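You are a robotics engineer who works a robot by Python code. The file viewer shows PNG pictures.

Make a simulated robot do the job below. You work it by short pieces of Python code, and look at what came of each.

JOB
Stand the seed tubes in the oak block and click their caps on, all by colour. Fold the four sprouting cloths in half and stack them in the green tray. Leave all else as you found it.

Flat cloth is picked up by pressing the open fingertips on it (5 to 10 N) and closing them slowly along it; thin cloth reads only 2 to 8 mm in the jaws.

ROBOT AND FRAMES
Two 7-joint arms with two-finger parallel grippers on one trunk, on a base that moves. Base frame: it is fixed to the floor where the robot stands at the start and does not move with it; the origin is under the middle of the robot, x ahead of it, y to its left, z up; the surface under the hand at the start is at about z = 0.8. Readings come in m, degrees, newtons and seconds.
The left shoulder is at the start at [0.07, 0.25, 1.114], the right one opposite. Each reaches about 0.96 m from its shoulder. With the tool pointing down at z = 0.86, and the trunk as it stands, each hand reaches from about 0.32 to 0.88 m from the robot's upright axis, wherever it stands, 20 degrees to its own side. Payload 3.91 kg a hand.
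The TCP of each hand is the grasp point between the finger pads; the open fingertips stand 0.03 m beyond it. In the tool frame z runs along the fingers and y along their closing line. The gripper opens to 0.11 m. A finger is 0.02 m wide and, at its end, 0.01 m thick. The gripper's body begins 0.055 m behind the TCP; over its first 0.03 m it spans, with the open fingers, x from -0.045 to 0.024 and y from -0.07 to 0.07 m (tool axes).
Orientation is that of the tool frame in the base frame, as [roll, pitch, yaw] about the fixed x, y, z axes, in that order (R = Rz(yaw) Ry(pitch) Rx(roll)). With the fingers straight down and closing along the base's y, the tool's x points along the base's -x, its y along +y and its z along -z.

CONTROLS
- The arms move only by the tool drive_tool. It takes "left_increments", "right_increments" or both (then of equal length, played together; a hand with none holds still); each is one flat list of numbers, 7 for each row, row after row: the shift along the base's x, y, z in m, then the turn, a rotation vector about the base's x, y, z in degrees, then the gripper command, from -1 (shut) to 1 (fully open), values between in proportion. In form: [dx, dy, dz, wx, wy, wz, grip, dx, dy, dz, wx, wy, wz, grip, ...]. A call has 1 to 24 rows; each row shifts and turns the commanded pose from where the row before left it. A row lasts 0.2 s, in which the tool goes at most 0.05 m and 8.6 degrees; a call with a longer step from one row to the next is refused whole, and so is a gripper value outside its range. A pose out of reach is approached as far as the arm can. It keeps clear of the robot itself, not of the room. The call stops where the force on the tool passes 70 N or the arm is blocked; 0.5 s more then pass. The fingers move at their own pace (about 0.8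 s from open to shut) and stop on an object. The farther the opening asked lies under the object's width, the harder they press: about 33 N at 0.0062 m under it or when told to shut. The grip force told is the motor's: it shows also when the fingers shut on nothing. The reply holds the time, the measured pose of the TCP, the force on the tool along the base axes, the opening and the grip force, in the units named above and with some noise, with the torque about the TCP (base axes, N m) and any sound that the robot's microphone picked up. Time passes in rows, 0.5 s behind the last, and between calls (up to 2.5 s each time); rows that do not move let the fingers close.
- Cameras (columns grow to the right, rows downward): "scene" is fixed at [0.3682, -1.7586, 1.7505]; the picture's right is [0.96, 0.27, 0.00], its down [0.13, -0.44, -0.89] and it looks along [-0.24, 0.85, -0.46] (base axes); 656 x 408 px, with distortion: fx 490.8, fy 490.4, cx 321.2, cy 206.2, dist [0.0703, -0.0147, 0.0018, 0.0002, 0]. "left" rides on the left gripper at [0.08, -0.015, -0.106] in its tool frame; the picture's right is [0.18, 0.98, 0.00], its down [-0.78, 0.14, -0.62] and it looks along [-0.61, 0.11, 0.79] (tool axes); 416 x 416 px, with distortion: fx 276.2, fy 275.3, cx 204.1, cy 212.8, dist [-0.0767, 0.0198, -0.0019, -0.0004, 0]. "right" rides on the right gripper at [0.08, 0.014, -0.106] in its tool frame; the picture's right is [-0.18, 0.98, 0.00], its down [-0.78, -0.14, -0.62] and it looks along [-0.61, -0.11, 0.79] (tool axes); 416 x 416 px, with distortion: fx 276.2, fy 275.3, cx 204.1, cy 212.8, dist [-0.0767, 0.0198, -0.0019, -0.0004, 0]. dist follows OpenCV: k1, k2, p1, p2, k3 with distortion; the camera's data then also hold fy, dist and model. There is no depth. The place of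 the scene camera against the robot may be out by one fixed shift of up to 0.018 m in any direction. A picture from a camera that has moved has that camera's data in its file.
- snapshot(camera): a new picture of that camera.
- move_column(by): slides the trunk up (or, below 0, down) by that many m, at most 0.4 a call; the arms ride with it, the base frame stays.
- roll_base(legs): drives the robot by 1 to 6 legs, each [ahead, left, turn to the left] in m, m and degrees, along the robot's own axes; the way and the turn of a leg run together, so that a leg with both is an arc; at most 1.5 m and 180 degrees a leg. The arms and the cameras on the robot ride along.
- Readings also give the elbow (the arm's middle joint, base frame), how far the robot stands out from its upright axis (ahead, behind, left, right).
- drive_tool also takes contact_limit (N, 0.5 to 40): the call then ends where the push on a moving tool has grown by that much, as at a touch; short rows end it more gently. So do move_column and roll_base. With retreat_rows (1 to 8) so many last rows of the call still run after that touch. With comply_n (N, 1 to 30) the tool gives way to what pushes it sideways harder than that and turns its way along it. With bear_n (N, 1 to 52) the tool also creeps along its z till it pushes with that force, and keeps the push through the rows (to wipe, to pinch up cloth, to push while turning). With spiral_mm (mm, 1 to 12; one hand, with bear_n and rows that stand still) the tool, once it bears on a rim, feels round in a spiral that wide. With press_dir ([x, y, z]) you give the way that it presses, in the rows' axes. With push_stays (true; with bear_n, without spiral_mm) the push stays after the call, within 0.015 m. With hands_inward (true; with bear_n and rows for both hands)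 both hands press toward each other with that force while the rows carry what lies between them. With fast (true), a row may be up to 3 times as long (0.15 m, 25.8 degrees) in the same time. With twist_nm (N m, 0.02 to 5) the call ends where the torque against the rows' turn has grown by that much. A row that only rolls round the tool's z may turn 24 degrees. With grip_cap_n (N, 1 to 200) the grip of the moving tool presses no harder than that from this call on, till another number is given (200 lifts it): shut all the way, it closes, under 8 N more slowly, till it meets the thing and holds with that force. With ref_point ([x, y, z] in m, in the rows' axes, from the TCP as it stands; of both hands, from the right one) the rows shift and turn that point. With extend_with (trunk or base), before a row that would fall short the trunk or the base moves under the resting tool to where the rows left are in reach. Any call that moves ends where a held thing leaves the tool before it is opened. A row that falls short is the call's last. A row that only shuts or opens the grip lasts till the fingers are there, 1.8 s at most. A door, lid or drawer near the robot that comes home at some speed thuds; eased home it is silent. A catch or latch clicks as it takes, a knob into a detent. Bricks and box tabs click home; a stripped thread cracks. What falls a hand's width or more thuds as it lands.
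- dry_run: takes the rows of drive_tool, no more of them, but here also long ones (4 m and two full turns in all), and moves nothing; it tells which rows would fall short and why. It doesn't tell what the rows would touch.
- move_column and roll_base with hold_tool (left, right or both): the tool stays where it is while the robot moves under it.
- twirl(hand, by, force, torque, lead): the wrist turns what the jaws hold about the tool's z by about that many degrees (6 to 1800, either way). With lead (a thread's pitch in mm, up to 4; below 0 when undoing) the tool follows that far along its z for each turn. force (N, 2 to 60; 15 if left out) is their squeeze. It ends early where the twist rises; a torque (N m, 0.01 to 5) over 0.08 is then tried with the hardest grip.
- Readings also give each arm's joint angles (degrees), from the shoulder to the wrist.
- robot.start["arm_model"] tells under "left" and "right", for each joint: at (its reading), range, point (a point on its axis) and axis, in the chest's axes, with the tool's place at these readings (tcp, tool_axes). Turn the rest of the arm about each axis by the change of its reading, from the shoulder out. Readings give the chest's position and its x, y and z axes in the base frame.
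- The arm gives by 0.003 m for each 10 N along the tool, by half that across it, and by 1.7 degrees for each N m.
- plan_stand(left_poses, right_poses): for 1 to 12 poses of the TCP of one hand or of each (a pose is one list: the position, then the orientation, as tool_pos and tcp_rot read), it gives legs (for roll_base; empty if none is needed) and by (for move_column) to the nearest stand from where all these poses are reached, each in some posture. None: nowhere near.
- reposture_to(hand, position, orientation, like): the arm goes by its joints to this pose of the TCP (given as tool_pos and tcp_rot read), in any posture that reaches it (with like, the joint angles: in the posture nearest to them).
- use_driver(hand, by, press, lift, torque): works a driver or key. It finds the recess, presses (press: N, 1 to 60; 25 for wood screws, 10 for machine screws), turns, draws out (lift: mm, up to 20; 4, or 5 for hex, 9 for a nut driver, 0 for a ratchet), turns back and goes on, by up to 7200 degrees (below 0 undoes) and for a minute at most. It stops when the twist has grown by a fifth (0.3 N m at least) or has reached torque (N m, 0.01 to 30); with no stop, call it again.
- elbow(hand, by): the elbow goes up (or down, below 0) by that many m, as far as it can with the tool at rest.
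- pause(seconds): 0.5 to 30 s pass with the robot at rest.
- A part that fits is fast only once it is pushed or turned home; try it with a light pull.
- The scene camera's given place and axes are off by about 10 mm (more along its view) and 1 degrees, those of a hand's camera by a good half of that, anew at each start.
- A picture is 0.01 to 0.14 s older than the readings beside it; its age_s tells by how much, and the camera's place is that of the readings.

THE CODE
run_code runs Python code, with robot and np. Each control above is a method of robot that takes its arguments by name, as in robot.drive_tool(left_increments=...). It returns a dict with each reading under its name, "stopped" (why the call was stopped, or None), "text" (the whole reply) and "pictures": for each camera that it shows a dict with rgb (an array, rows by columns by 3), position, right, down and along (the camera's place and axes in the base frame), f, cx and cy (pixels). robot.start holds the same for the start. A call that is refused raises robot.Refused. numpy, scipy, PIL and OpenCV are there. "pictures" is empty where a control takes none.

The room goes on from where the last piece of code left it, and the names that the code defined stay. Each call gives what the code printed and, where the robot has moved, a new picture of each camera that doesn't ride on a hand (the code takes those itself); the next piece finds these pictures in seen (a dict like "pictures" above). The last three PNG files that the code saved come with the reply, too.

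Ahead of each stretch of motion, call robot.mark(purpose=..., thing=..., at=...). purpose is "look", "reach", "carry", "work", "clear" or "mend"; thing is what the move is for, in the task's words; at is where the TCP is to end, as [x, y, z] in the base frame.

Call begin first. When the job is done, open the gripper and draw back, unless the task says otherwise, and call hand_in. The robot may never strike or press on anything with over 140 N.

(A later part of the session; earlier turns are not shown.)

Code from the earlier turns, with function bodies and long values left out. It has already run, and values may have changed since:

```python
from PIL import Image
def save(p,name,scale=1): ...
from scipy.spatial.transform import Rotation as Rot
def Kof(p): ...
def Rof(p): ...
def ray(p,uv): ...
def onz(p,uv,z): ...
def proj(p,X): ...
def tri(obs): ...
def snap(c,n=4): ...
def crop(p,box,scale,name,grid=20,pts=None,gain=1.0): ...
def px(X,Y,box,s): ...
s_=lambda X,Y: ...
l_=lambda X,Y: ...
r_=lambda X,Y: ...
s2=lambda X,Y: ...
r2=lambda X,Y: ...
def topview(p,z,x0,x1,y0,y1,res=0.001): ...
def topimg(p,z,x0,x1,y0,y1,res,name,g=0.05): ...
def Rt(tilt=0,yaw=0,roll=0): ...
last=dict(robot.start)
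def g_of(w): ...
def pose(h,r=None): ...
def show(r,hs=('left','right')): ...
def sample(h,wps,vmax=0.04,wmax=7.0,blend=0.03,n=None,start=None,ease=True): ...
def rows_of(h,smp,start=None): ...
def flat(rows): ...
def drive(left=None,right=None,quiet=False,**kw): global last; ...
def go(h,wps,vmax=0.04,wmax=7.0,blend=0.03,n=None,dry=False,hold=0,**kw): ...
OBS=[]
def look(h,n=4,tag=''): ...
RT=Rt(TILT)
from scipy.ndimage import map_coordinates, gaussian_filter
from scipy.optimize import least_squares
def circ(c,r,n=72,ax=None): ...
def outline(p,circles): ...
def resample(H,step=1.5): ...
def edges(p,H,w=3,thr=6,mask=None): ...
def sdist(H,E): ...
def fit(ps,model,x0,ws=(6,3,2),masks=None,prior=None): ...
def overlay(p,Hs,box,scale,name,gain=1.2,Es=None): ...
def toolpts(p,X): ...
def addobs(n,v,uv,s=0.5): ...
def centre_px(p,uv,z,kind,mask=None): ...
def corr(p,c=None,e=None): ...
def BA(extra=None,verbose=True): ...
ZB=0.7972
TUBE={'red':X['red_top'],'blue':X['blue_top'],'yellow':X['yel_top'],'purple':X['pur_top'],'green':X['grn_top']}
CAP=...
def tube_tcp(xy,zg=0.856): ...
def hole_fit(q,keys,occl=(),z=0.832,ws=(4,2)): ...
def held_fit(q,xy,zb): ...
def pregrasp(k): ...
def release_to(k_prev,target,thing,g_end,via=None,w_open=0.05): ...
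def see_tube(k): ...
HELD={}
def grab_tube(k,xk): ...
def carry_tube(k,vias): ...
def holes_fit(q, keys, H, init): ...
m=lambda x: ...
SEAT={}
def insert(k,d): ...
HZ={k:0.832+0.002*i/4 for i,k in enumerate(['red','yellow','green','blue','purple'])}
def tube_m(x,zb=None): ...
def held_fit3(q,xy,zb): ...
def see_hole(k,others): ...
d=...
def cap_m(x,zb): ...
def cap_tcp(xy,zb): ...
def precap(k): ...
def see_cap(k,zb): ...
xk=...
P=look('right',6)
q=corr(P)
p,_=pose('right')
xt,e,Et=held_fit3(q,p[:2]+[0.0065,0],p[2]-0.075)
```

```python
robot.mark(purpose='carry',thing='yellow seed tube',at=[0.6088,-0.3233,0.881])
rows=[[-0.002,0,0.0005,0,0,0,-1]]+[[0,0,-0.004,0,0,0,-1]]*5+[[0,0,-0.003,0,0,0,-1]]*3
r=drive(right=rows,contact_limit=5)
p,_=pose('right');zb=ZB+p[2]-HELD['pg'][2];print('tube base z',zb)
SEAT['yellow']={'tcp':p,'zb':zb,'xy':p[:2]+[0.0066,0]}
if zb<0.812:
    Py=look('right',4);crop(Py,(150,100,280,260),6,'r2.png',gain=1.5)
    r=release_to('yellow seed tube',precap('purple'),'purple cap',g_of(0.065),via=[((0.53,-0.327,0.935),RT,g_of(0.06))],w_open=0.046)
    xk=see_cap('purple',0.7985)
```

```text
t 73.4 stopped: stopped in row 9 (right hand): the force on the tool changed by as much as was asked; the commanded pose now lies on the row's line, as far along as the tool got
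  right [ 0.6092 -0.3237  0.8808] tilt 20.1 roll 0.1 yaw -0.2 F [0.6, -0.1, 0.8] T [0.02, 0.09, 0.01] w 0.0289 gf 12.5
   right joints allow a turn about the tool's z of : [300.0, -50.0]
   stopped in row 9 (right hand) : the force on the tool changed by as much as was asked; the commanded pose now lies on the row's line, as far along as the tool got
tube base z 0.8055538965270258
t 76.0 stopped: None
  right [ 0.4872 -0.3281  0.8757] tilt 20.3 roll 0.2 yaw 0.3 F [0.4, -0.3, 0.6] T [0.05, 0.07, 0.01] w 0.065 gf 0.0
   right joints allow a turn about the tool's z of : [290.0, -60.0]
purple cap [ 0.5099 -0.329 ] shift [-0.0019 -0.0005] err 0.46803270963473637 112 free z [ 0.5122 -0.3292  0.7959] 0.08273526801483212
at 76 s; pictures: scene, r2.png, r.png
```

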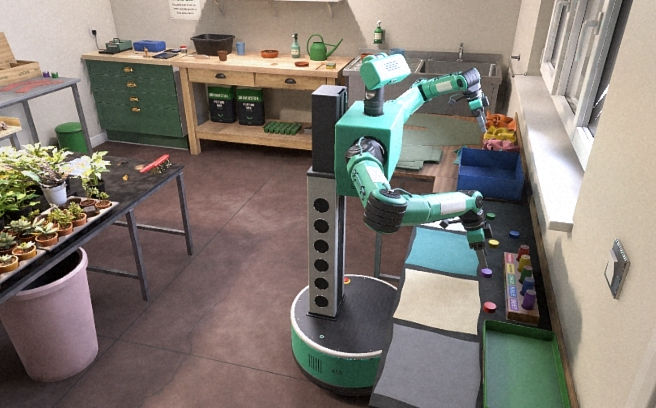

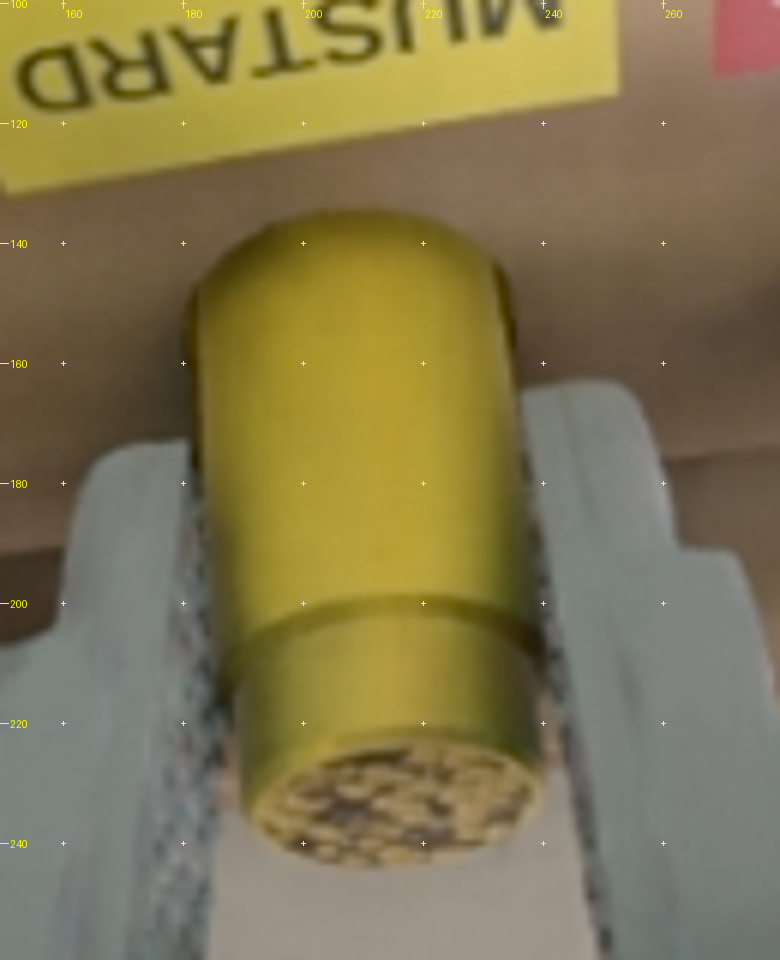

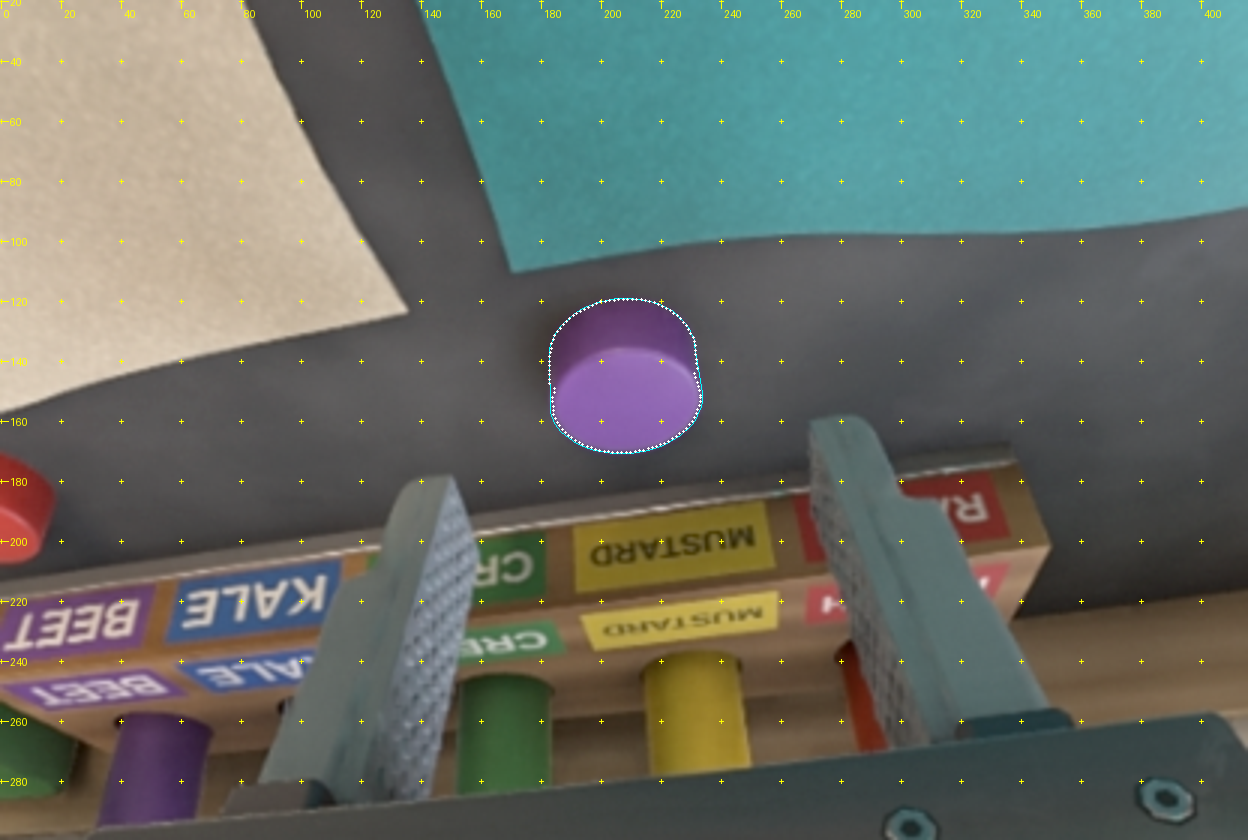

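```python
def grab_cap(k,xk,zb):
    CAP[k][:2]=xk
    t=cap_tcp(xk,zb)
    robot.mark(purpose='reach',thing=k+' cap',at=list(t))
    rows=rows_of('right',sample('right',[(t+[-0.002,0,0.018],RT,g_of(0.058)),(t,RT,g_of(0.052))],vmax=0.015))
    rows+=[[0]*6+[g_of(0.052)],[0]*6+[-1]]
    r=drive(right=rows,grip_cap_n=30)
    HELD['pg']=pose('right')[0];HELD['xy']=np.array(xk);HELD['zb']=zb
    return r['stopped'] is None and 0.029<r['right_width']<0.036
def carry_cap(k,vias):
    t=cap_tcp(SEAT[k]['xy'],0.884+0.022)
    robot.mark(purpose='carry',thing=k+' cap',at=list(t-[0,0,0.033]))
    return go('right',[(v,RT) for v in vias]+[(t,RT)],vmax=0.04,blend=0.04)
if grab_cap('purple',[0.511,-0.329],0.7978):
    Pg=look('right',4);q=corr(Pg);p,_=pose('right')
    overlay(q,[outline(q,cap_m([0.511,-0.329],0.7975))],(150,120,280,250),6,'r2.png',gain=1.4)
    pg=HELD['pg']
    r=carry_cap('purple',[pg+[0,-0.005,0.05],(0.55,-0.47,0.942)])
    Pc=look('right',6);q=corr(Pc)
    crop(q,(100,70,340,270),5,'r.png',gain=1.4)
```

```text
t 78.2 stopped: None
  right [ 0.5028 -0.3296  0.8311] tilt 19.7 roll 0.0 yaw -0.4 F [0.4, -0.8, 2.9] T [0.06, 0.03, 0.0] w 0.0328 gf 32.7
   left_mean force : [0.06, -0.1, -0.07]
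   right_mean force : [0.25, -0.4, 1.36]
   right joints allow a turn about the tool's z of : [290.0, -60.0]
t 80.6 stopped: None
  right [ 0.6116 -0.5087  0.9386] tilt 20.0 roll -0.1 yaw 0.2 F [0.0, -0.4, 0.7] T [0.05, 0.03, 0.02] w 0.0328 gf 33.0
   right joints allow a turn about the tool's z of : [320.0, -10.0]
at 81 s; pictures: scene, r2.png, r.png
```

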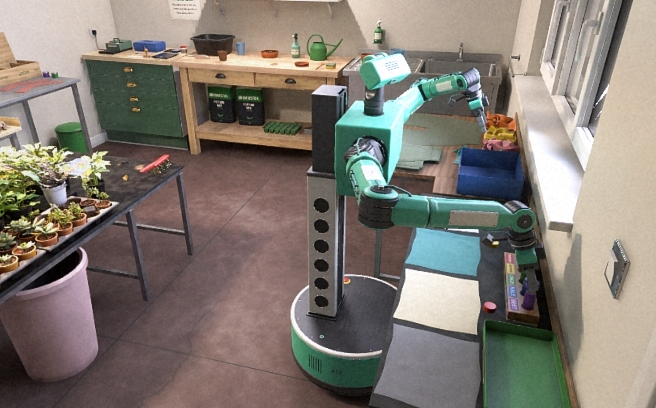

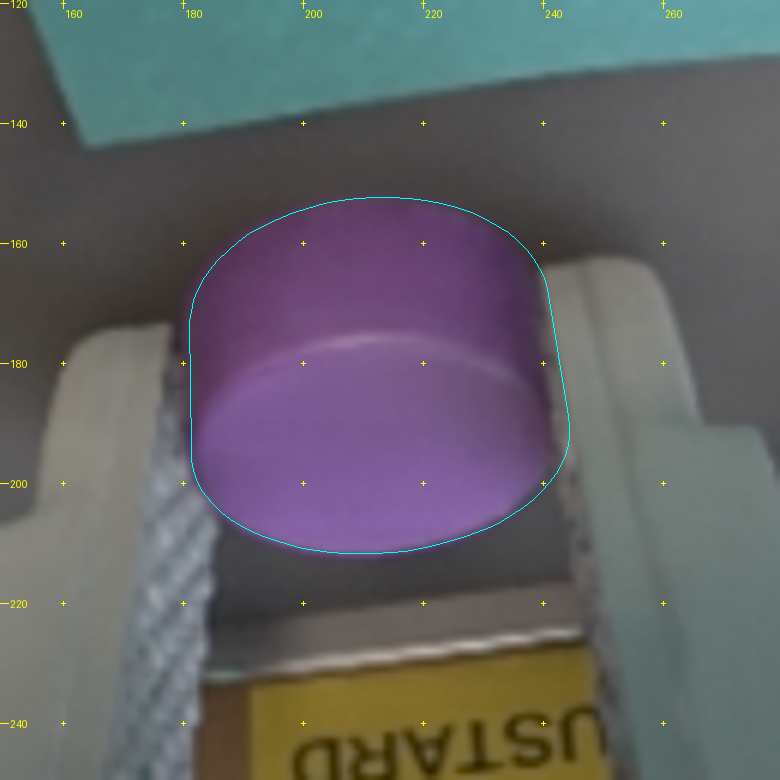

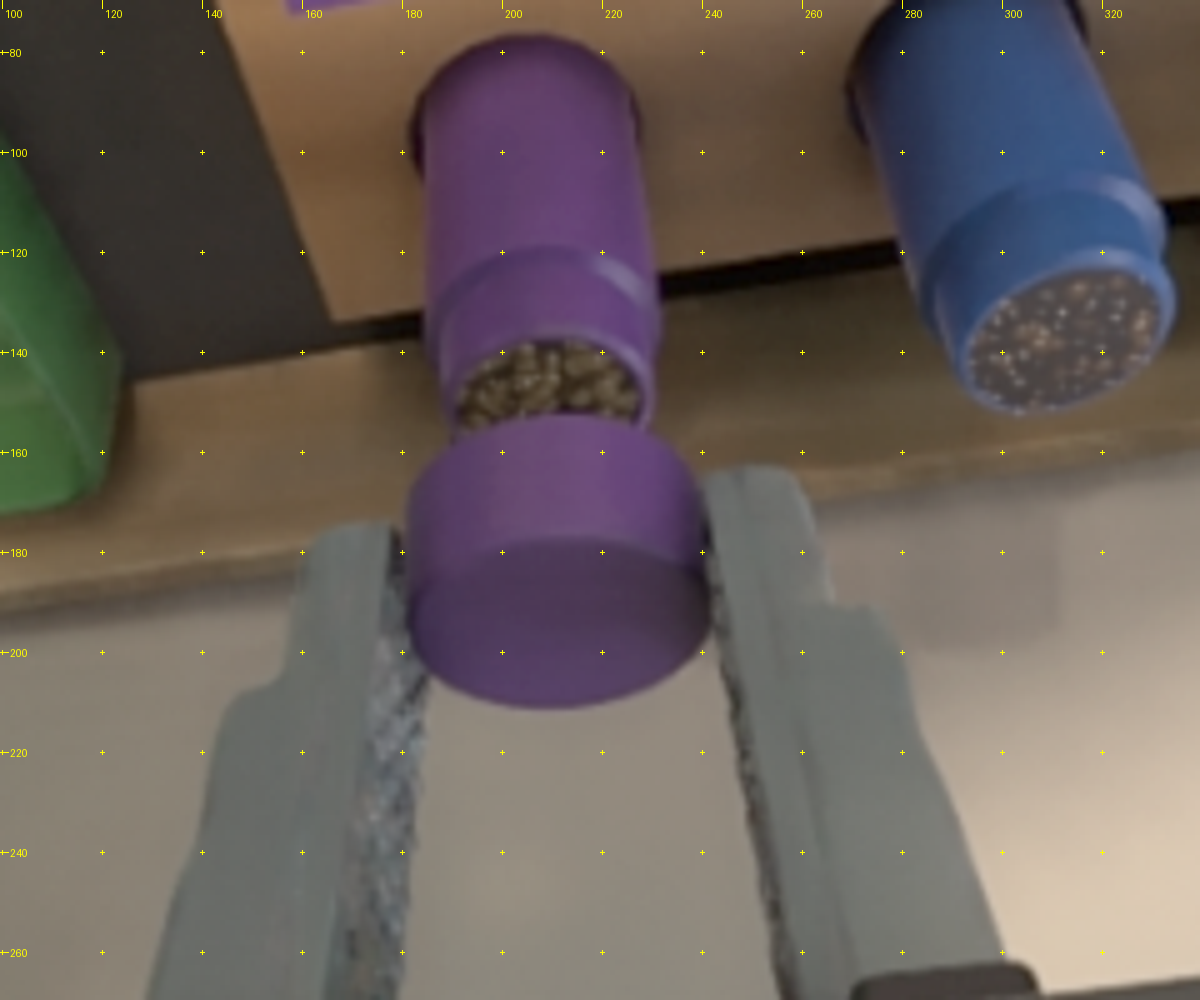

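```python
for i,P in enumerate(OBS): print(i,P['hand'],P['tcp'],P['w'])
def multi_fit(views,x0,ws=(3,2,1.5),prior=None):
    """views: list of (picture, model(x)->list of circle-groups, list of masks)"""
    x=np.array(x0,float)
    for w in ws:
        Es=[[edges(p,outline(p,g),w,thr=3,mask=mk) for g,mk in zip(m(x),mks)] for p,m,mks in views]
        def f(x):
            r=[sdist(outline(p,g),E) for (p,m,mks),EE in zip(views,Es) for g,E in zip(m(x),EE) if len(E)]
            return np.concatenate(r+([prior(x)] if prior else []))
        s=least_squares(f,x,loss='cauchy',f_scale=0.5,x_scale=0.001);x=s.x
    return x,float(np.sqrt(np.mean(np.minimum(s.fun**2,1)))),Es
Ppre=OBS[-3]
# cap on the bench from two views: x,y,zb,r,h
def capg(x): return [[((x[0],x[1],x[2]+x[4]),x[3]),((x[0],x[1],x[2]),x[3])],[((x[0],x[1],x[2]+x[4]),x[3])]]
x,e,Es=multi_fit([(corr(Ppre),capg,[None,None]),(corr(Pg),capg,[lambda E:abs(E[:,0]-210)<26,lambda E:abs(E[:,0]-210)<26])],[0.511,-0.329,0.7975,0.017,0.015]);print('cap on bench',x,e,'rel tcp',x[:3]-Pg['tcp'])
CR,CH=x[3],x[4]
def capheld(x):
    ax=Rot.from_euler('y',x[3]*1000,degrees=True);c=np.array(x[:3]);t=c+ax.apply([0,0,CH])
    return [[(t,CR,72,ax),(c,CR,72,ax)],[(t,CR,72,ax)]]
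mk=lambda E:abs(E[:,0]-210)<28
for P in (Pg,Pc):
    x0=np.r_[P['tcp']+x[:3]-Pg['tcp'],0]
    xx,e,Es=multi_fit([(corr(P),capheld,[mk,mk])],x0,prior=lambda y:np.array([(y[2]-x0[2])/0.0002]));print('held',xx[:3]-P['tcp'],xx[3]*1000,e)
q=corr(Pc);overlay(q,[outline(q,g) for g in capheld(xx)],(170,110,250,220),10,'r.png',Es=Es[0],gain=1.6)
```

```text
0 left [0.4489 0.3615 1.1006] 0.11
1 right [ 0.4911 -0.409   0.9462] 0.11
2 right [ 0.5109 -0.4138  0.8728] 0.052
3 right [ 0.5105 -0.4136  0.8733] 0.0291
4 right [ 0.6123 -0.2603  0.9227] 0.0291
5 right [ 0.61   -0.2625  0.8812] 0.0289
6 right [ 0.5934 -0.1209  0.9386] 0.071
7 right [ 0.61   -0.5108  0.9226] 0.0289
8 right [ 0.6136 -0.5083  0.8816] 0.0289
9 right [0.4887 0.0055 0.9392] 0.0697
10 right [ 0.6131 -0.3858  0.9225] 0.0286
11 right [ 0.6108 -0.3855  0.8812] 0.0286
12 right [0.5174 0.1465 0.9387] 0.0692
13 right [ 0.6129 -0.4465  0.9236] 0.0289
14 right [ 0.6128 -0.4466  0.8856] 0.0289
15 right [0.5897 0.078  0.9386] 0.0689
16 right [0.6123 0.0804 0.8727] 0.0291
17 right [ 0.6105 -0.3233  0.9237] 0.0291
18 right [ 0.6108 -0.3233  0.9063] 0.0289
19 right [ 0.6092 -0.3237  0.8808] 0.0289
20 right [ 0.4872 -0.3281  0.8757] 0.065
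21 right [ 0.5028 -0.3296  0.8311] 0.0328
22 right [ 0.6116 -0.5087  0.9386] 0.0328
cap on bench [ 0.5096 -0.3292  0.7984  0.0166  0.0152] 0.2976292304541554 rel tcp [ 0.0068  0.0004 -0.0327]
held [ 0.007  -0.     -0.0328] -0.28956642700950697 0.2868153681922848
held [ 0.0054  0.0005 -0.0317] 2.0683583904542324 0.3784548873568006
at 81 s; pictures: r.png
```

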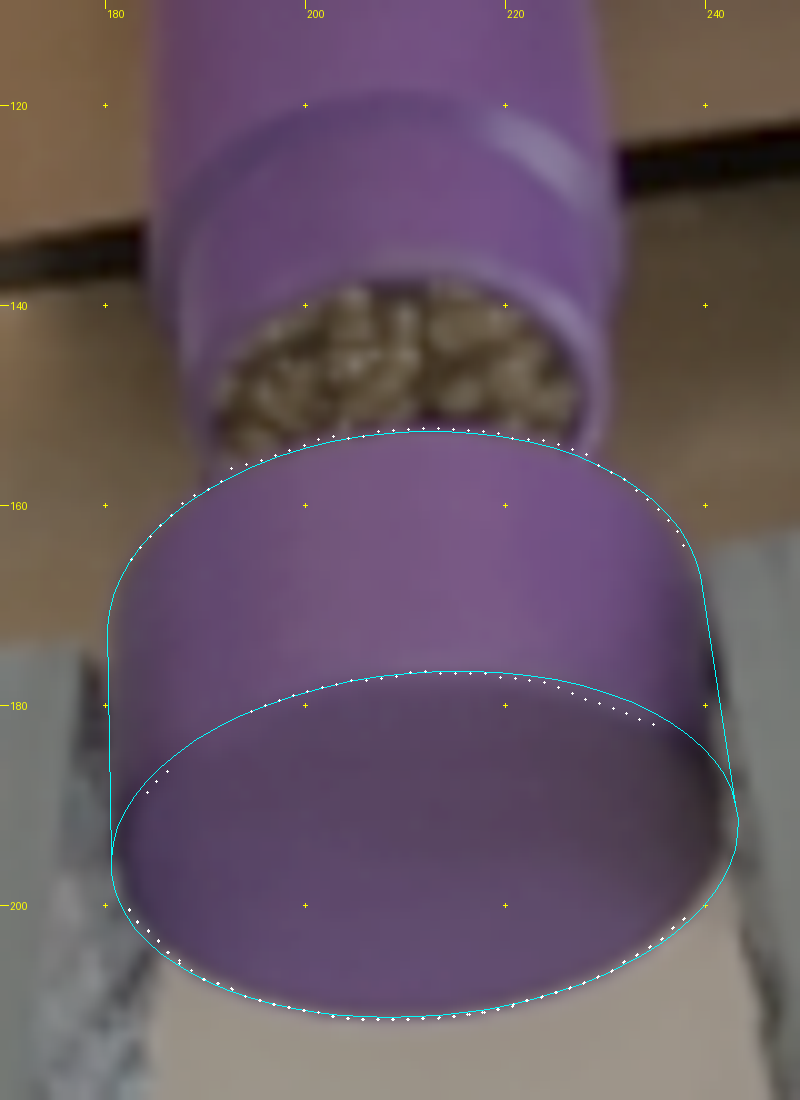

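```python
def seedsg(x): return [[((x[0],x[1],x[2]),x[3])]]
views=[(corr(OBS[8]),seedsg,[None]),(corr(OBS[22]),seedsg,[lambda E:E[:,1]<151]),(corr(OBS[13]),seedsg,[None])]
x,e,Es=multi_fit(views,[0.621,-0.508,0.8845,0.0115],ws=(2,1.5,1.5));print(x,e)
x2,e,_=multi_fit(views[:2],x,ws=(1.5,1.5));print(x2,e)
ims=[]
for (q,m,_),E_ in zip(views,Es):
    c=proj(q,x[:3]).astype(int);box=(c[0]-35,c[1]-45,c[0]+35,c[1]+25)
    overlay(q,[outline(q,m(x)[0])],box,6,'r.png',Es=E_,gain=1.6);ims.append(Image.open('r.png').copy())
im=Image.new('RGB',(1260,420))
for i,a in enumerate(ims): im.paste(a,(420*i,0))
im.save('r.png')
s1=snap('scene',8);s1['hand']='scene';crop(s1,(510,262,545,315),18,'s.png',10,gain=1.5)
```

```text
[ 0.6235 -0.5084  0.8833  0.0116] 0.5544975084851967
[ 0.6248 -0.5083  0.8827  0.0119] 0.4527815982860078
at 81 s; pictures: r.png, s.png
```

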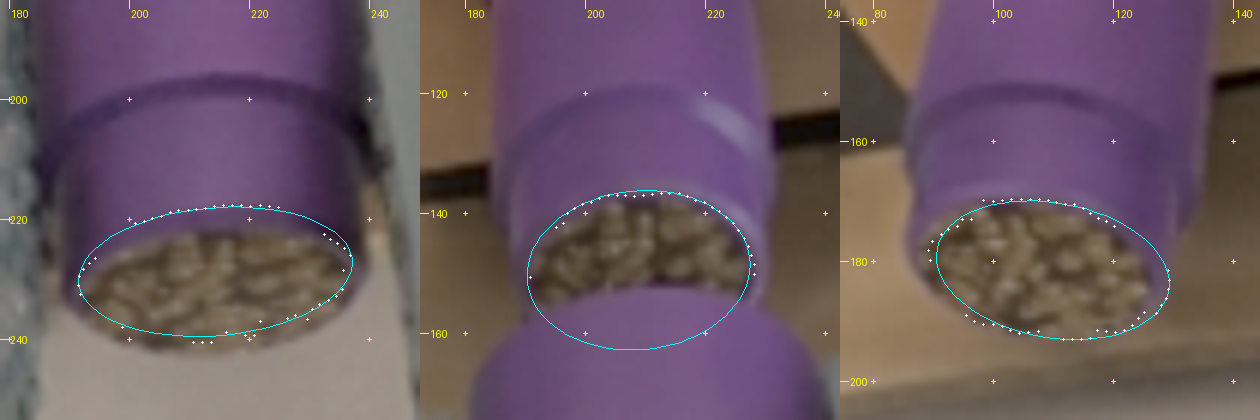

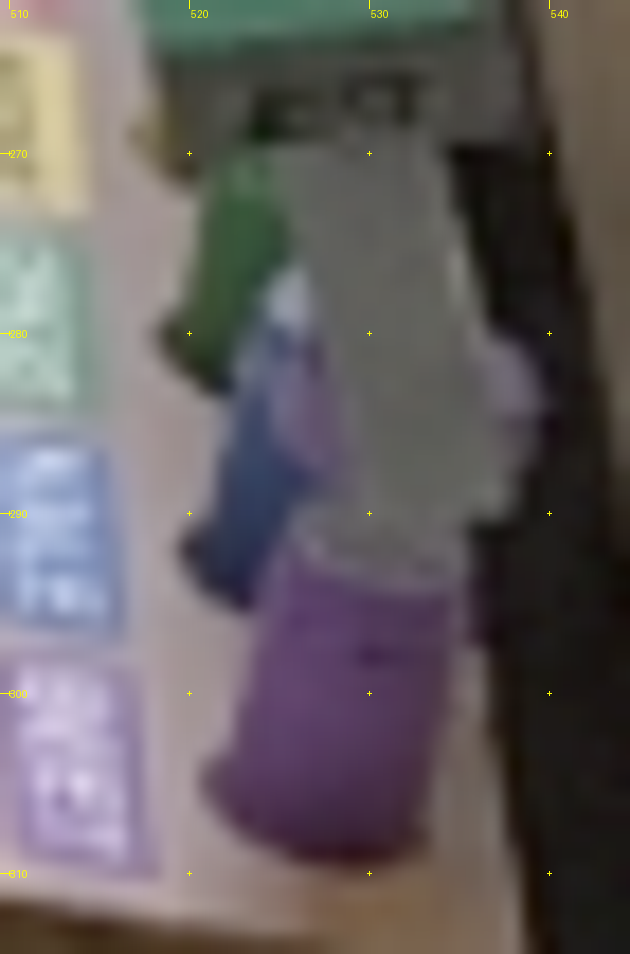

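```python
def chroma(q):
    a=q['rgb'].astype(float)+8;a=gaussian_filter(a,(0.5,0.5,0));c=a/a.sum(-1,keepdims=True)
    r=dict(q);r['rgb']=np.clip(c*450,0,255).astype(np.uint8);return r
views=[(chroma(corr(OBS[8])),seedsg,[lambda E:E[:,1]<232]),(chroma(corr(OBS[22])),seedsg,[lambda E:E[:,1]<151]),(chroma(corr(OBS[13])),seedsg,[lambda E:E[:,1]<183])]
x,e,Es=multi_fit(views,[0.621,-0.508,0.886,0.0115],ws=(3,2,1.5));print(x,e)
x2,e,_=multi_fit(views[:2],x,ws=(1.5,1.5));print(x2,e)
ims=[]
for i,E_ in zip((8,22,13),Es):
    q=corr(OBS[i]);c=proj(q,x[:3]).astype(int);box=(c[0]-35,c[1]-45,c[0]+35,c[1]+25)
    overlay(q,[outline(q,seedsg(x)[0]),outline(q,[(x[:3],0.0128)])],box,6,'r.png',Es=E_,gain=1.6);ims.append(Image.open('r.png').copy())
im=Image.new('RGB',(1260,420))
for i,a in enumerate(ims): im.paste(a,(420*i,0))
im.save('r.png')
qs=corr(s1)
for xx in (0.615,0.617,0.619): print(xx,proj(qs,[[xx-0.0166,-0.5098,0.911],[xx+0.0166,-0.5098,0.911],[xx-0.015,-0.5098,0.86],[xx+0.015,-0.5098,0.86]]).ravel())
```

```text
[ 0.6215 -0.5084  0.8859  0.0109] 0.5430520888434228
[ 0.622  -0.5084  0.8857  0.0109] 0.3528050461168341
0.615 [524.7876 282.6133 537.7608 284.7475 522.0887 297.3144 533.5944 299.3067]
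0.617 [525.5633 282.7408 538.549  284.8773 522.8507 297.4462 534.3672 299.4407]
0.619 [526.3397 282.8685 539.3379 285.0072 523.6134 297.5782 535.1408 299.5748]
at 81 s; pictures: r.png
```

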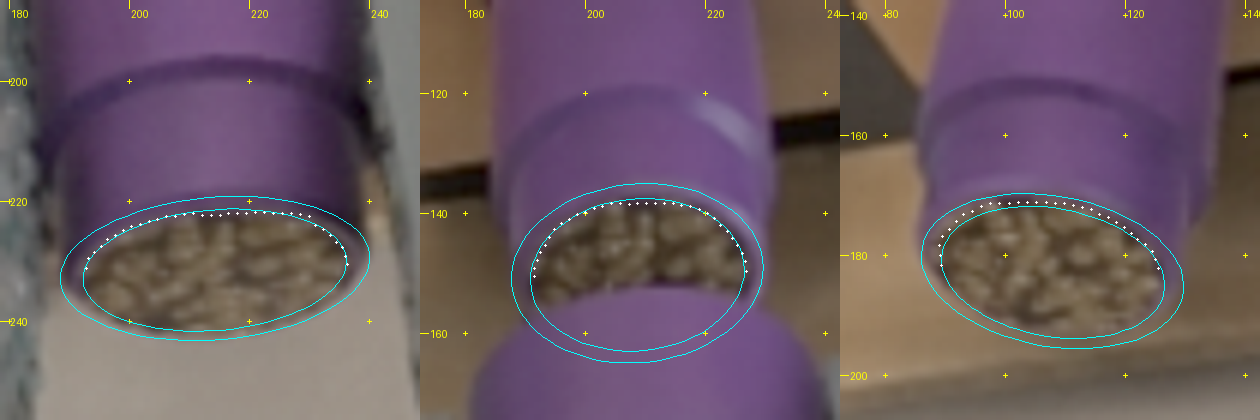

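```python
robot.mark(purpose='work',thing='purple cap',at=[0.614,-0.5087,0.905])
rows=[[0.0026,0,-0.006,0,0,0,-1]]+[[0,0,-0.005,0,0,0,-1]]*2+[[0,0,-0.003,0,0,0,-1]]*8
r=drive(right=rows,contact_limit=5)
print(r['text'][-400:])
p,_=pose('right');print('cap bottom',p[2]-0.0327)
P=look('right',4);crop(P,(150,110,280,240),7,'r.png',gain=1.6)
```

```text
t 82.5 stopped: stopped in row 6 (right hand): the force on the tool changed by as much as was asked; the commanded pose now lies on the row's line, as far along as the tool got
  right [ 0.6146 -0.5081  0.9196] tilt 20.0 roll -0.1 yaw 0.2 F [0.1, -0.3, 0.8] T [0.05, 0.04, 0.01] w 0.0325 gf 32.6
   right joints allow a turn about the tool's z of : [320.0, -10.0]
   stopped in row 6 (right hand) : the force on the tool changed by as much as was asked; the commanded pose now lies on the row's line, as far along as the tool got
left (down, up): [-0.546, 0.394]
robot x, y, heading: [0.0002, 0.0014, 0.2]
stands out: [0.64, 0.29, 0.71, 0.7]
chest position: [0.0031, -0.0004, 1.1106]
chest axes: [[1.0, 0.0001, -0.0027], [-0.0001, 1.0, 0.0002], [0.0027, -0.0002, 1.0]]
stopped in row 6 (right hand): the force on the tool changed by as much as was asked; the commanded pose now lies on the row's line, as far along as the tool got
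cap bottom 0.8869
at 82 s; pictures: scene, r.png
```

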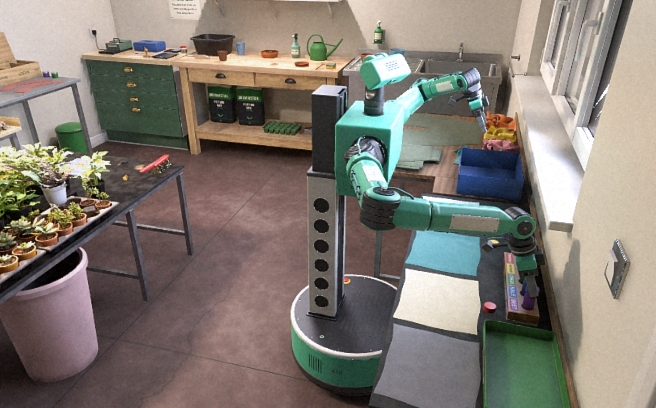

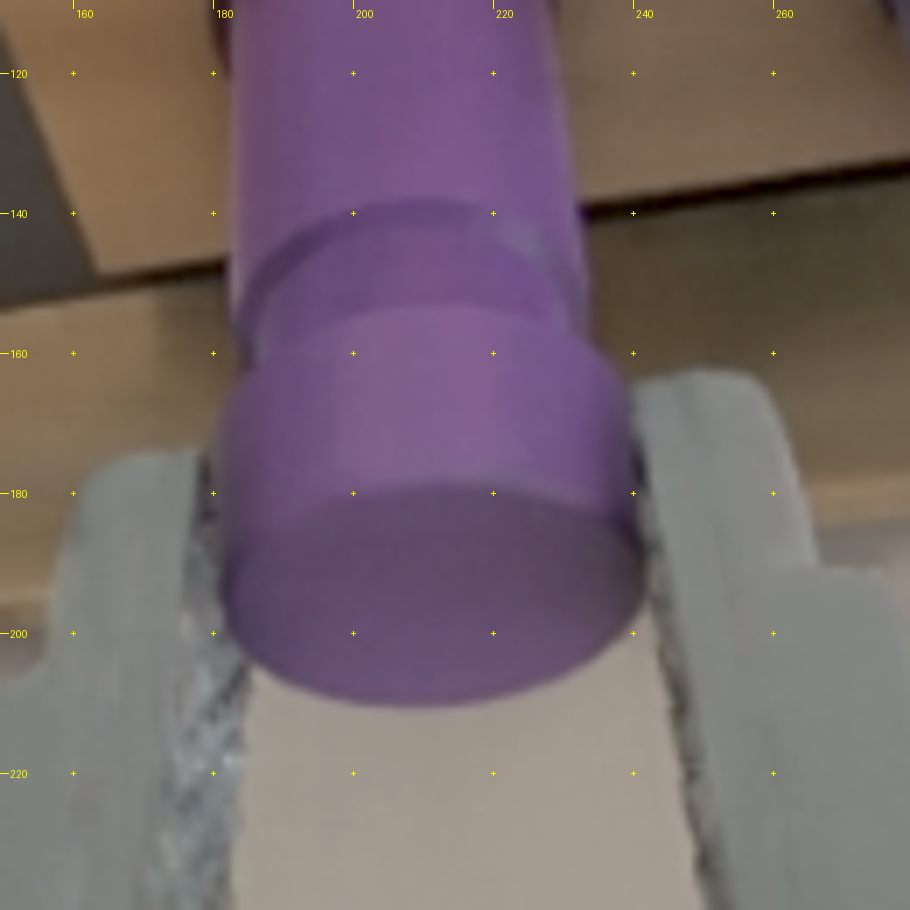

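```python
P=look('right',10);q=corr(P)
def vprof(q,u,v0,v1,hw=4):
    a=q['rgb'][v0-3:v1+4,u-hw:u+hw+1].astype(float).mean(1)
    from scipy.ndimage import zoom,gaussian_filter1d
    t=np.arange(0,len(a)-1,0.1);A=np.stack([np.interp(t,np.arange(len(a)),a[:,k]) for k in range(3)],1)
    g=np.linalg.norm(gaussian_filter1d(A,6,axis=0,order=1),axis=1)*10
    pk=[(round(v0-3+t[i],1),round(g[i],1)) for i in range(20,len(t)-20) if g[i]>=g[i-10:i+11].max() and g[i]>1.5]
    return [(float(a),float(b)) for a,b in pk]
for nm,PP in (('table',Pg),('hover',Pc),('touch',P)):
    print(nm,vprof(PP,211,110,216))
# tube shoulder near edge
for nm,PP,uv in (('seat',OBS[8],None),):
    print(nm,vprof(PP,214,190,246))
x0=np.r_[P['tcp']+[0.007,0,-0.0327],0.003]
xx,e,Es=multi_fit([(q,capheld,[mk,mk])],x0,prior=lambda y:np.array([(y[2]-x0[2])/0.0005]));print('held',xx[:3],xx[:3]-P['tcp'],xx[3]*1000,e)
for PP in (OBS[8],Pc,P):
    print(proj(corr(PP),[[0.6218-0.0149,-0.5084,0.8858-h] for h in (0.016,0.0145)]).ravel())
s1=snap('scene',10);s1['hand']='scene';crop(s1,(515,272,545,312),22,'s.png',10,gain=1.6)
```

```text
table [(111.1, 1.9), (117.3, 1.6), (120.6, 1.7), (123.8, 1.6), (136.4, 31.9), (145.3, 1.8), (152.5, 12.6), (157.5, 2.9), (161.1, 1.7), (163.7, 2.4), (170.3, 2.5), (175.1, 25.5), (177.3, 11.5), (194.7, 2.2), (196.7, 2.3), (198.5, 2.5), (205.4, 2.0), (211.8, 47.8)]
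hover [(118.7, 9.4), (122.4, 4.3), (137.2, 24.6), (140.6, 9.3), (145.7, 8.2), (147.9, 2.2), (152.5, 34.8), (177.0, 14.2), (195.7, 2.5), (200.2, 1.6), (211.4, 44.7)]
touch [(137.9, 13.1), (142.0, 5.8), (146.9, 1.5), (153.3, 8.4), (178.4, 14.3), (196.7, 2.0), (200.1, 1.8), (210.6, 37.9)]
seat [(195.8, 28.2), (199.8, 19.4), (205.3, 1.6), (218.2, 15.3), (221.6, 14.2), (223.9, 9.2), (227.4, 10.2), (229.1, 5.4), (231.3, 3.8), (233.0, 5.3), (234.6, 7.9), (236.5, 6.4), (238.6, 6.0), (242.6, 23.0)]
held [ 0.6198 -0.5077  0.8879] [ 0.0052  0.0004 -0.0317] 4.389702419965605 0.34443298533157324
[207.775  189.1627 207.9766 191.6839]
[203.5141 114.7267 203.64   116.3604]
[203.5454 132.9921 203.6806 134.8677]
at 82 s; pictures: s.png
```

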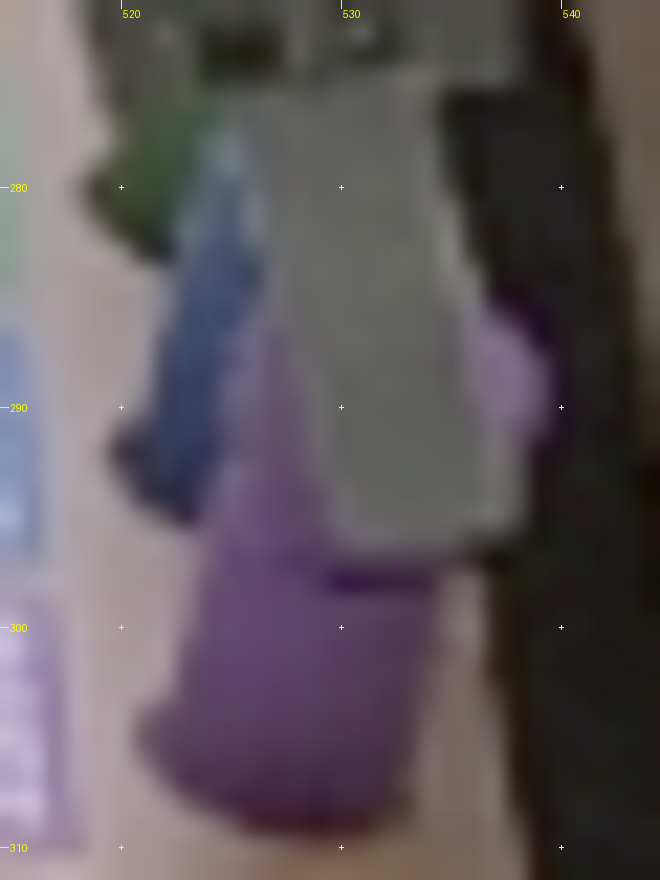

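```python
rows=[[-0.0018,-0.0002,0.0008,0,-3,0,-1]]+[[0,0,-0.0015,0,0,0,-1]]*12
r=drive(right=rows,contact_limit=4,ref_point=[0.0088,0,-0.030])
p,Rr=pose('right');CAPT=RT.inv().apply([0.0088,0,-0.0342]);print('cap bottom',p+Rr.apply(CAPT))
P=look('right',8);crop(P,(150,110,280,240),7,'r.png',gain=1.6);print(vprof(P,211,110,216))
```

```text
t 85.1 stopped: stopped in row 11 (right hand): the force on the tool changed by as much as was asked; the commanded pose now lies on the row's line, as far along as the tool got
  right [ 0.6112 -0.5089  0.9097] tilt 22.9 roll 0.0 yaw 0.1 F [0.5, 0.0, 1.8] T [0.07, 0.07, 0.01] w 0.0325 gf 33.0
   right joints allow a turn about the tool's z of : [320.0, -10.0]
   stopped in row 11 (right hand) : the force on the tool changed by as much as was asked; the commanded pose now lies on the row's line, as far along as the tool got
cap bottom [ 0.6217 -0.5089  0.876 ]
[(113.0, 2.5), (152.1, 5.2), (153.7, 9.6), (170.5, 1.8), (178.5, 14.8), (197.2, 1.6), (210.6, 36.2)]
at 85 s; pictures: scene, r.png
```

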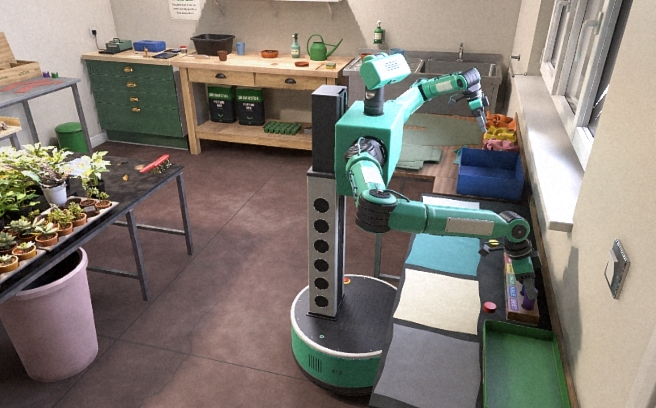

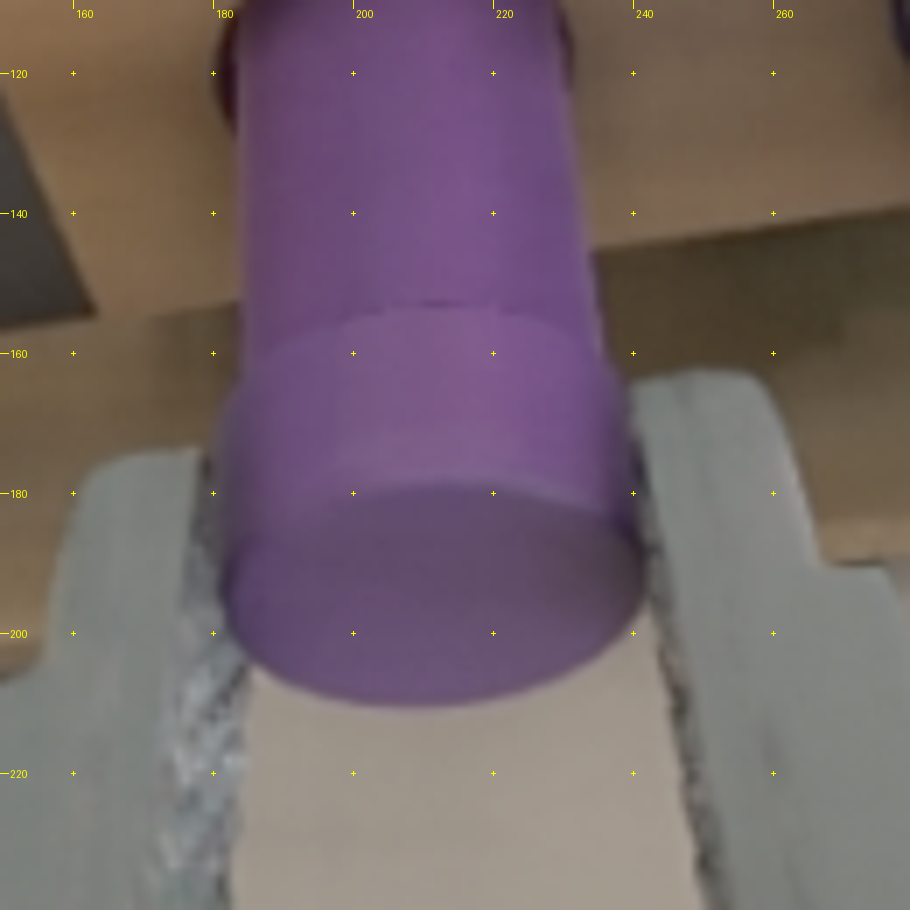

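```python
robot.mark(purpose='work',thing='purple cap',at=[0.6112,-0.5089,0.907])
rows=[[0.00035,0,-0.002,0,0,0,-1]]*4
r=drive(right=rows)
print(r['text'][-300:])
p,Rr=pose('right');print('cap bottom',p+Rr.apply(CAPT))
P=look('right',4);crop(P,(150,110,280,240),7,'r.png',gain=1.6);print(vprof(P,211,110,216))
```

```text
t 86.1 stopped: None
  right [ 0.6127 -0.5075  0.9093] tilt 23.3 roll -0.1 yaw 0.2 F [-1.1, -0.9, 16.7] T [0.09, 0.07, 0.03] w 0.0328 gf 33.1
   right joints allow a turn about the tool's z of : [320.0, -10.0]
llow a turn about the tool's z of: [320.0, -10.0]
trunk travel left (down, up): [-0.546, 0.394]
robot x, y, heading: [0.0002, 0.0014, 0.2]
stands out: [0.63, 0.29, 0.71, 0.7]
chest position: [0.0014, 0.0005, 1.1108]
chest axes: [[1.0, -0.0001, -0.0013], [0.0001, 1.0, -0.0007], [0.0013, 0.0007, 1.0]]
cap bottom [ 0.6235 -0.5075  0.8757]
[(111.5, 2.1), (152.1, 7.1), (153.7, 11.1), (171.3, 1.6), (179.2, 13.5), (197.2, 1.6), (205.2, 1.6), (210.4, 40.3)]
at 86 s; pictures: scene, r.png
```

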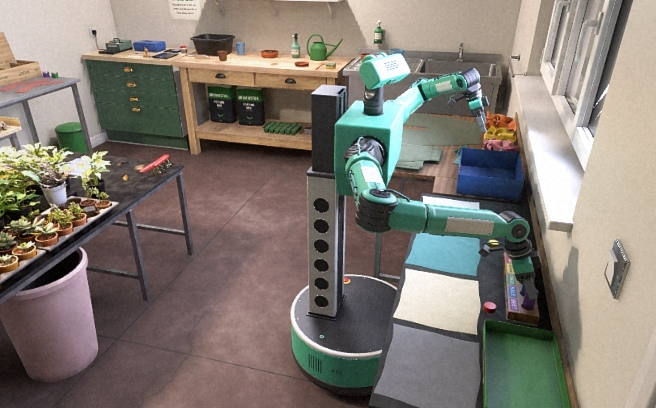

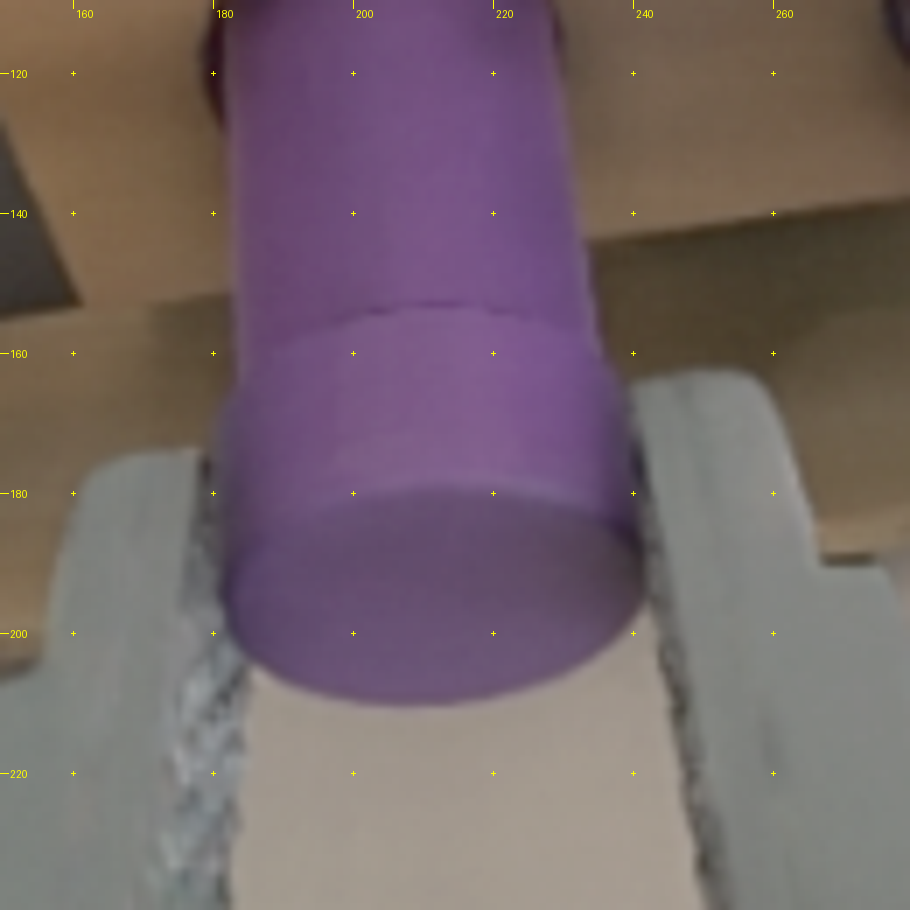

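```python
rows=[[-0.0003,-0.0006,-0.0018,0,0,0,-1]]*4
r=drive(right=rows)
print(r['text'][-200:])
p,Rr=pose('right');print('cap bottom',p+Rr.apply(CAPT))
P=look('right',4);crop(P,(150,110,280,240),7,'r.png',gain=1.6);print(vprof(P,211,110,216))
```

```text
t 87.1 stopped: None
  right [ 0.6122 -0.5082  0.9077] tilt 24.1 roll -0.1 yaw 0.3 F [0.3, 0.2, 23.8] T [0.1, -0.13, 0.01] w 0.0328 gf 33.1
   right joints allow a turn about the tool's z of : [320.0, -10.0]
t x, y, heading: [0.0002, 0.0014, 0.2]
stands out: [0.63, 0.29, 0.72, 0.7]
chest position: [0.0007, 0.0016, 1.1105]
chest axes: [[1.0, 0.0002, -0.0005], [-0.0002, 1.0, -0.0016], [0.0005, 0.0016, 1.0]]
cap bottom [ 0.6234 -0.5082  0.8742]
[(153.3, 1.6), (155.5, 7.3), (178.7, 3.6), (181.1, 12.3), (197.4, 1.8), (200.1, 1.6), (205.9, 1.8), (212.2, 27.7)]
at 87 s; pictures: scene, r.png
```

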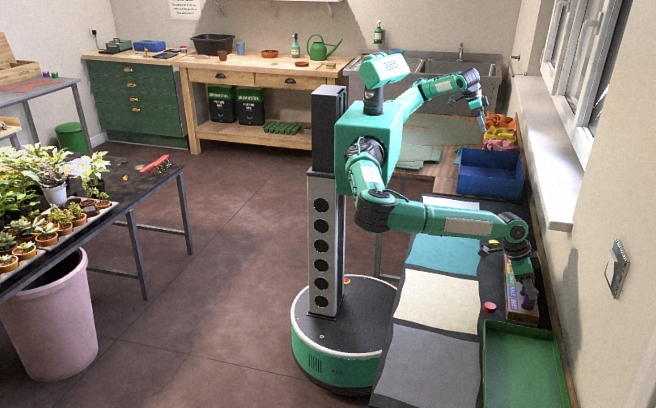

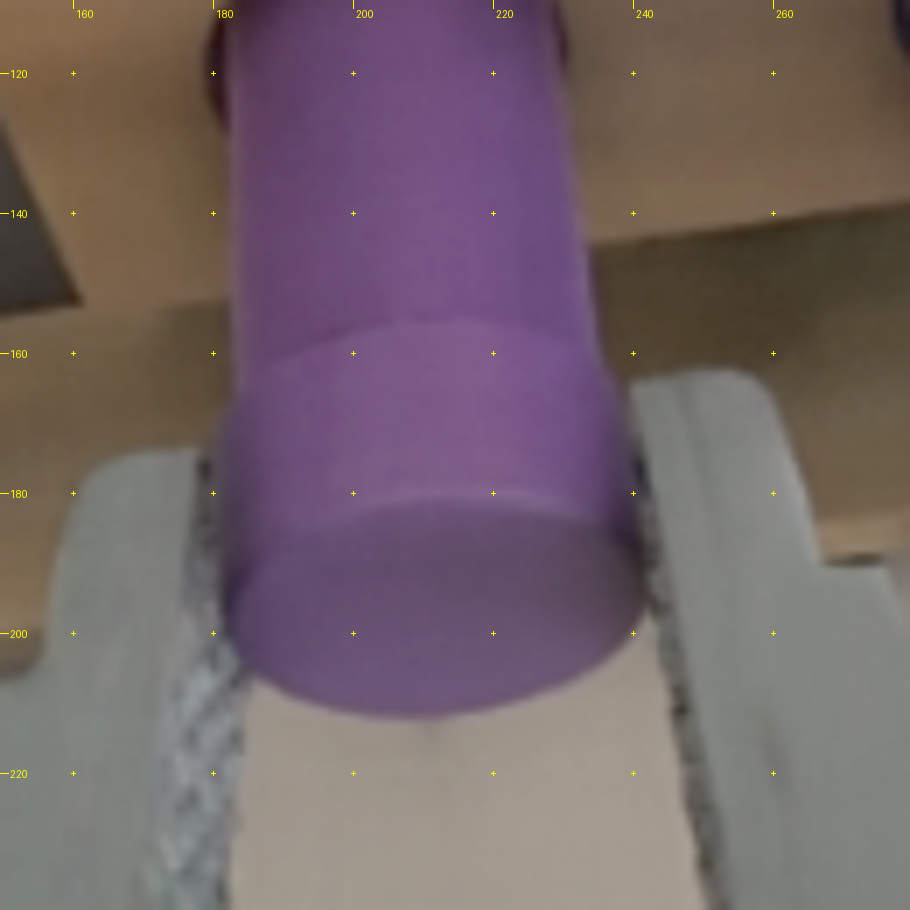

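```python
P=look('right',3);print(vprof(P,211,110,222))
rows=[[0,-0.0003,-0.002,0,0,0,-1]]*3
r=drive(right=rows)
print(r['text'])
p,Rr=pose('right');print('cap bottom',p+Rr.apply(CAPT))
P=look('right',4);crop(P,(150,110,280,240),7,'r.png',gain=1.6);print(vprof(P,211,110,226))
```

```text
[(155.5, 7.2), (178.9, 3.5), (181.2, 12.1), (189.4, 1.6), (199.6, 1.9), (205.4, 1.6), (212.2, 27.5), (217.6, 3.5)]
t 88.1 stopped: None
  right [ 0.6116 -0.5087  0.9025] tilt 24.1 roll 0.2 yaw 0.3 F [-0.2, 1.9, 25.3] T [0.24, -0.14, 0.02] w 0.0325 gf 32.9
   right joints allow a turn about the tool's z of : [320.0, -10.0]
   heard : snap
time_s: 88.1
left_tool_pos: [0.4477, 0.3636, 1.1003]
left_tcp_rot: [-179.9, 25.1, 180.0]
left_force: [-0.1, 0.0, 0.0]
left_torque: [-0.02, 0.01, 0.01]
left_width: 0.11
left_finger_force: 0.1
left_joint angles: [103.9, 79.0, -73.9, 131.1, 91.8, -95.3, 51.9]
left_elbow: [0.161, 0.6392, 1.1391]
right_tool_pos: [0.6116, -0.5087, 0.9025]
right_tcp_rot: [179.8, 24.1, -179.8]
right_force: [-0.2, 1.9, 25.3]
right_torque: [0.24, -0.14, 0.02]
right_width: 0.0325
right_finger_force: 32.9
right_joint angles: [108.4, 74.8, -117.6, 98.5, -96.9, 57.4, -154.0]
right_elbow: [0.1891, -0.6309, 1.1411]
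right joints allow a turn about the tool's z of: [320.0, -10.0]
trunk travel left (down, up): [-0.546, 0.394]
robot x, y, heading: [0.0002, 0.0014, 0.2]
stands out: [0.63, 0.29, 0.72, 0.7]
chest position: [0.0006, 0.0019, 1.1104]
chest axes: [[1.0, 0.0001, -0.0004], [-0.0001, 1.0, -0.0018], [0.0004, 0.0018, 1.0]]
heard: snap
cap bottom [ 0.6228 -0.5085  0.869 ]
[(110.8, 6.5), (119.6, 2.5), (123.4, 1.7), (162.2, 4.2), (186.7, 3.7), (189.1, 13.9), (200.4, 1.7), (204.2, 2.4), (213.3, 2.0), (218.5, 34.5), (226.2, 1.5)]
at 88 s; pictures: scene, r.png
```

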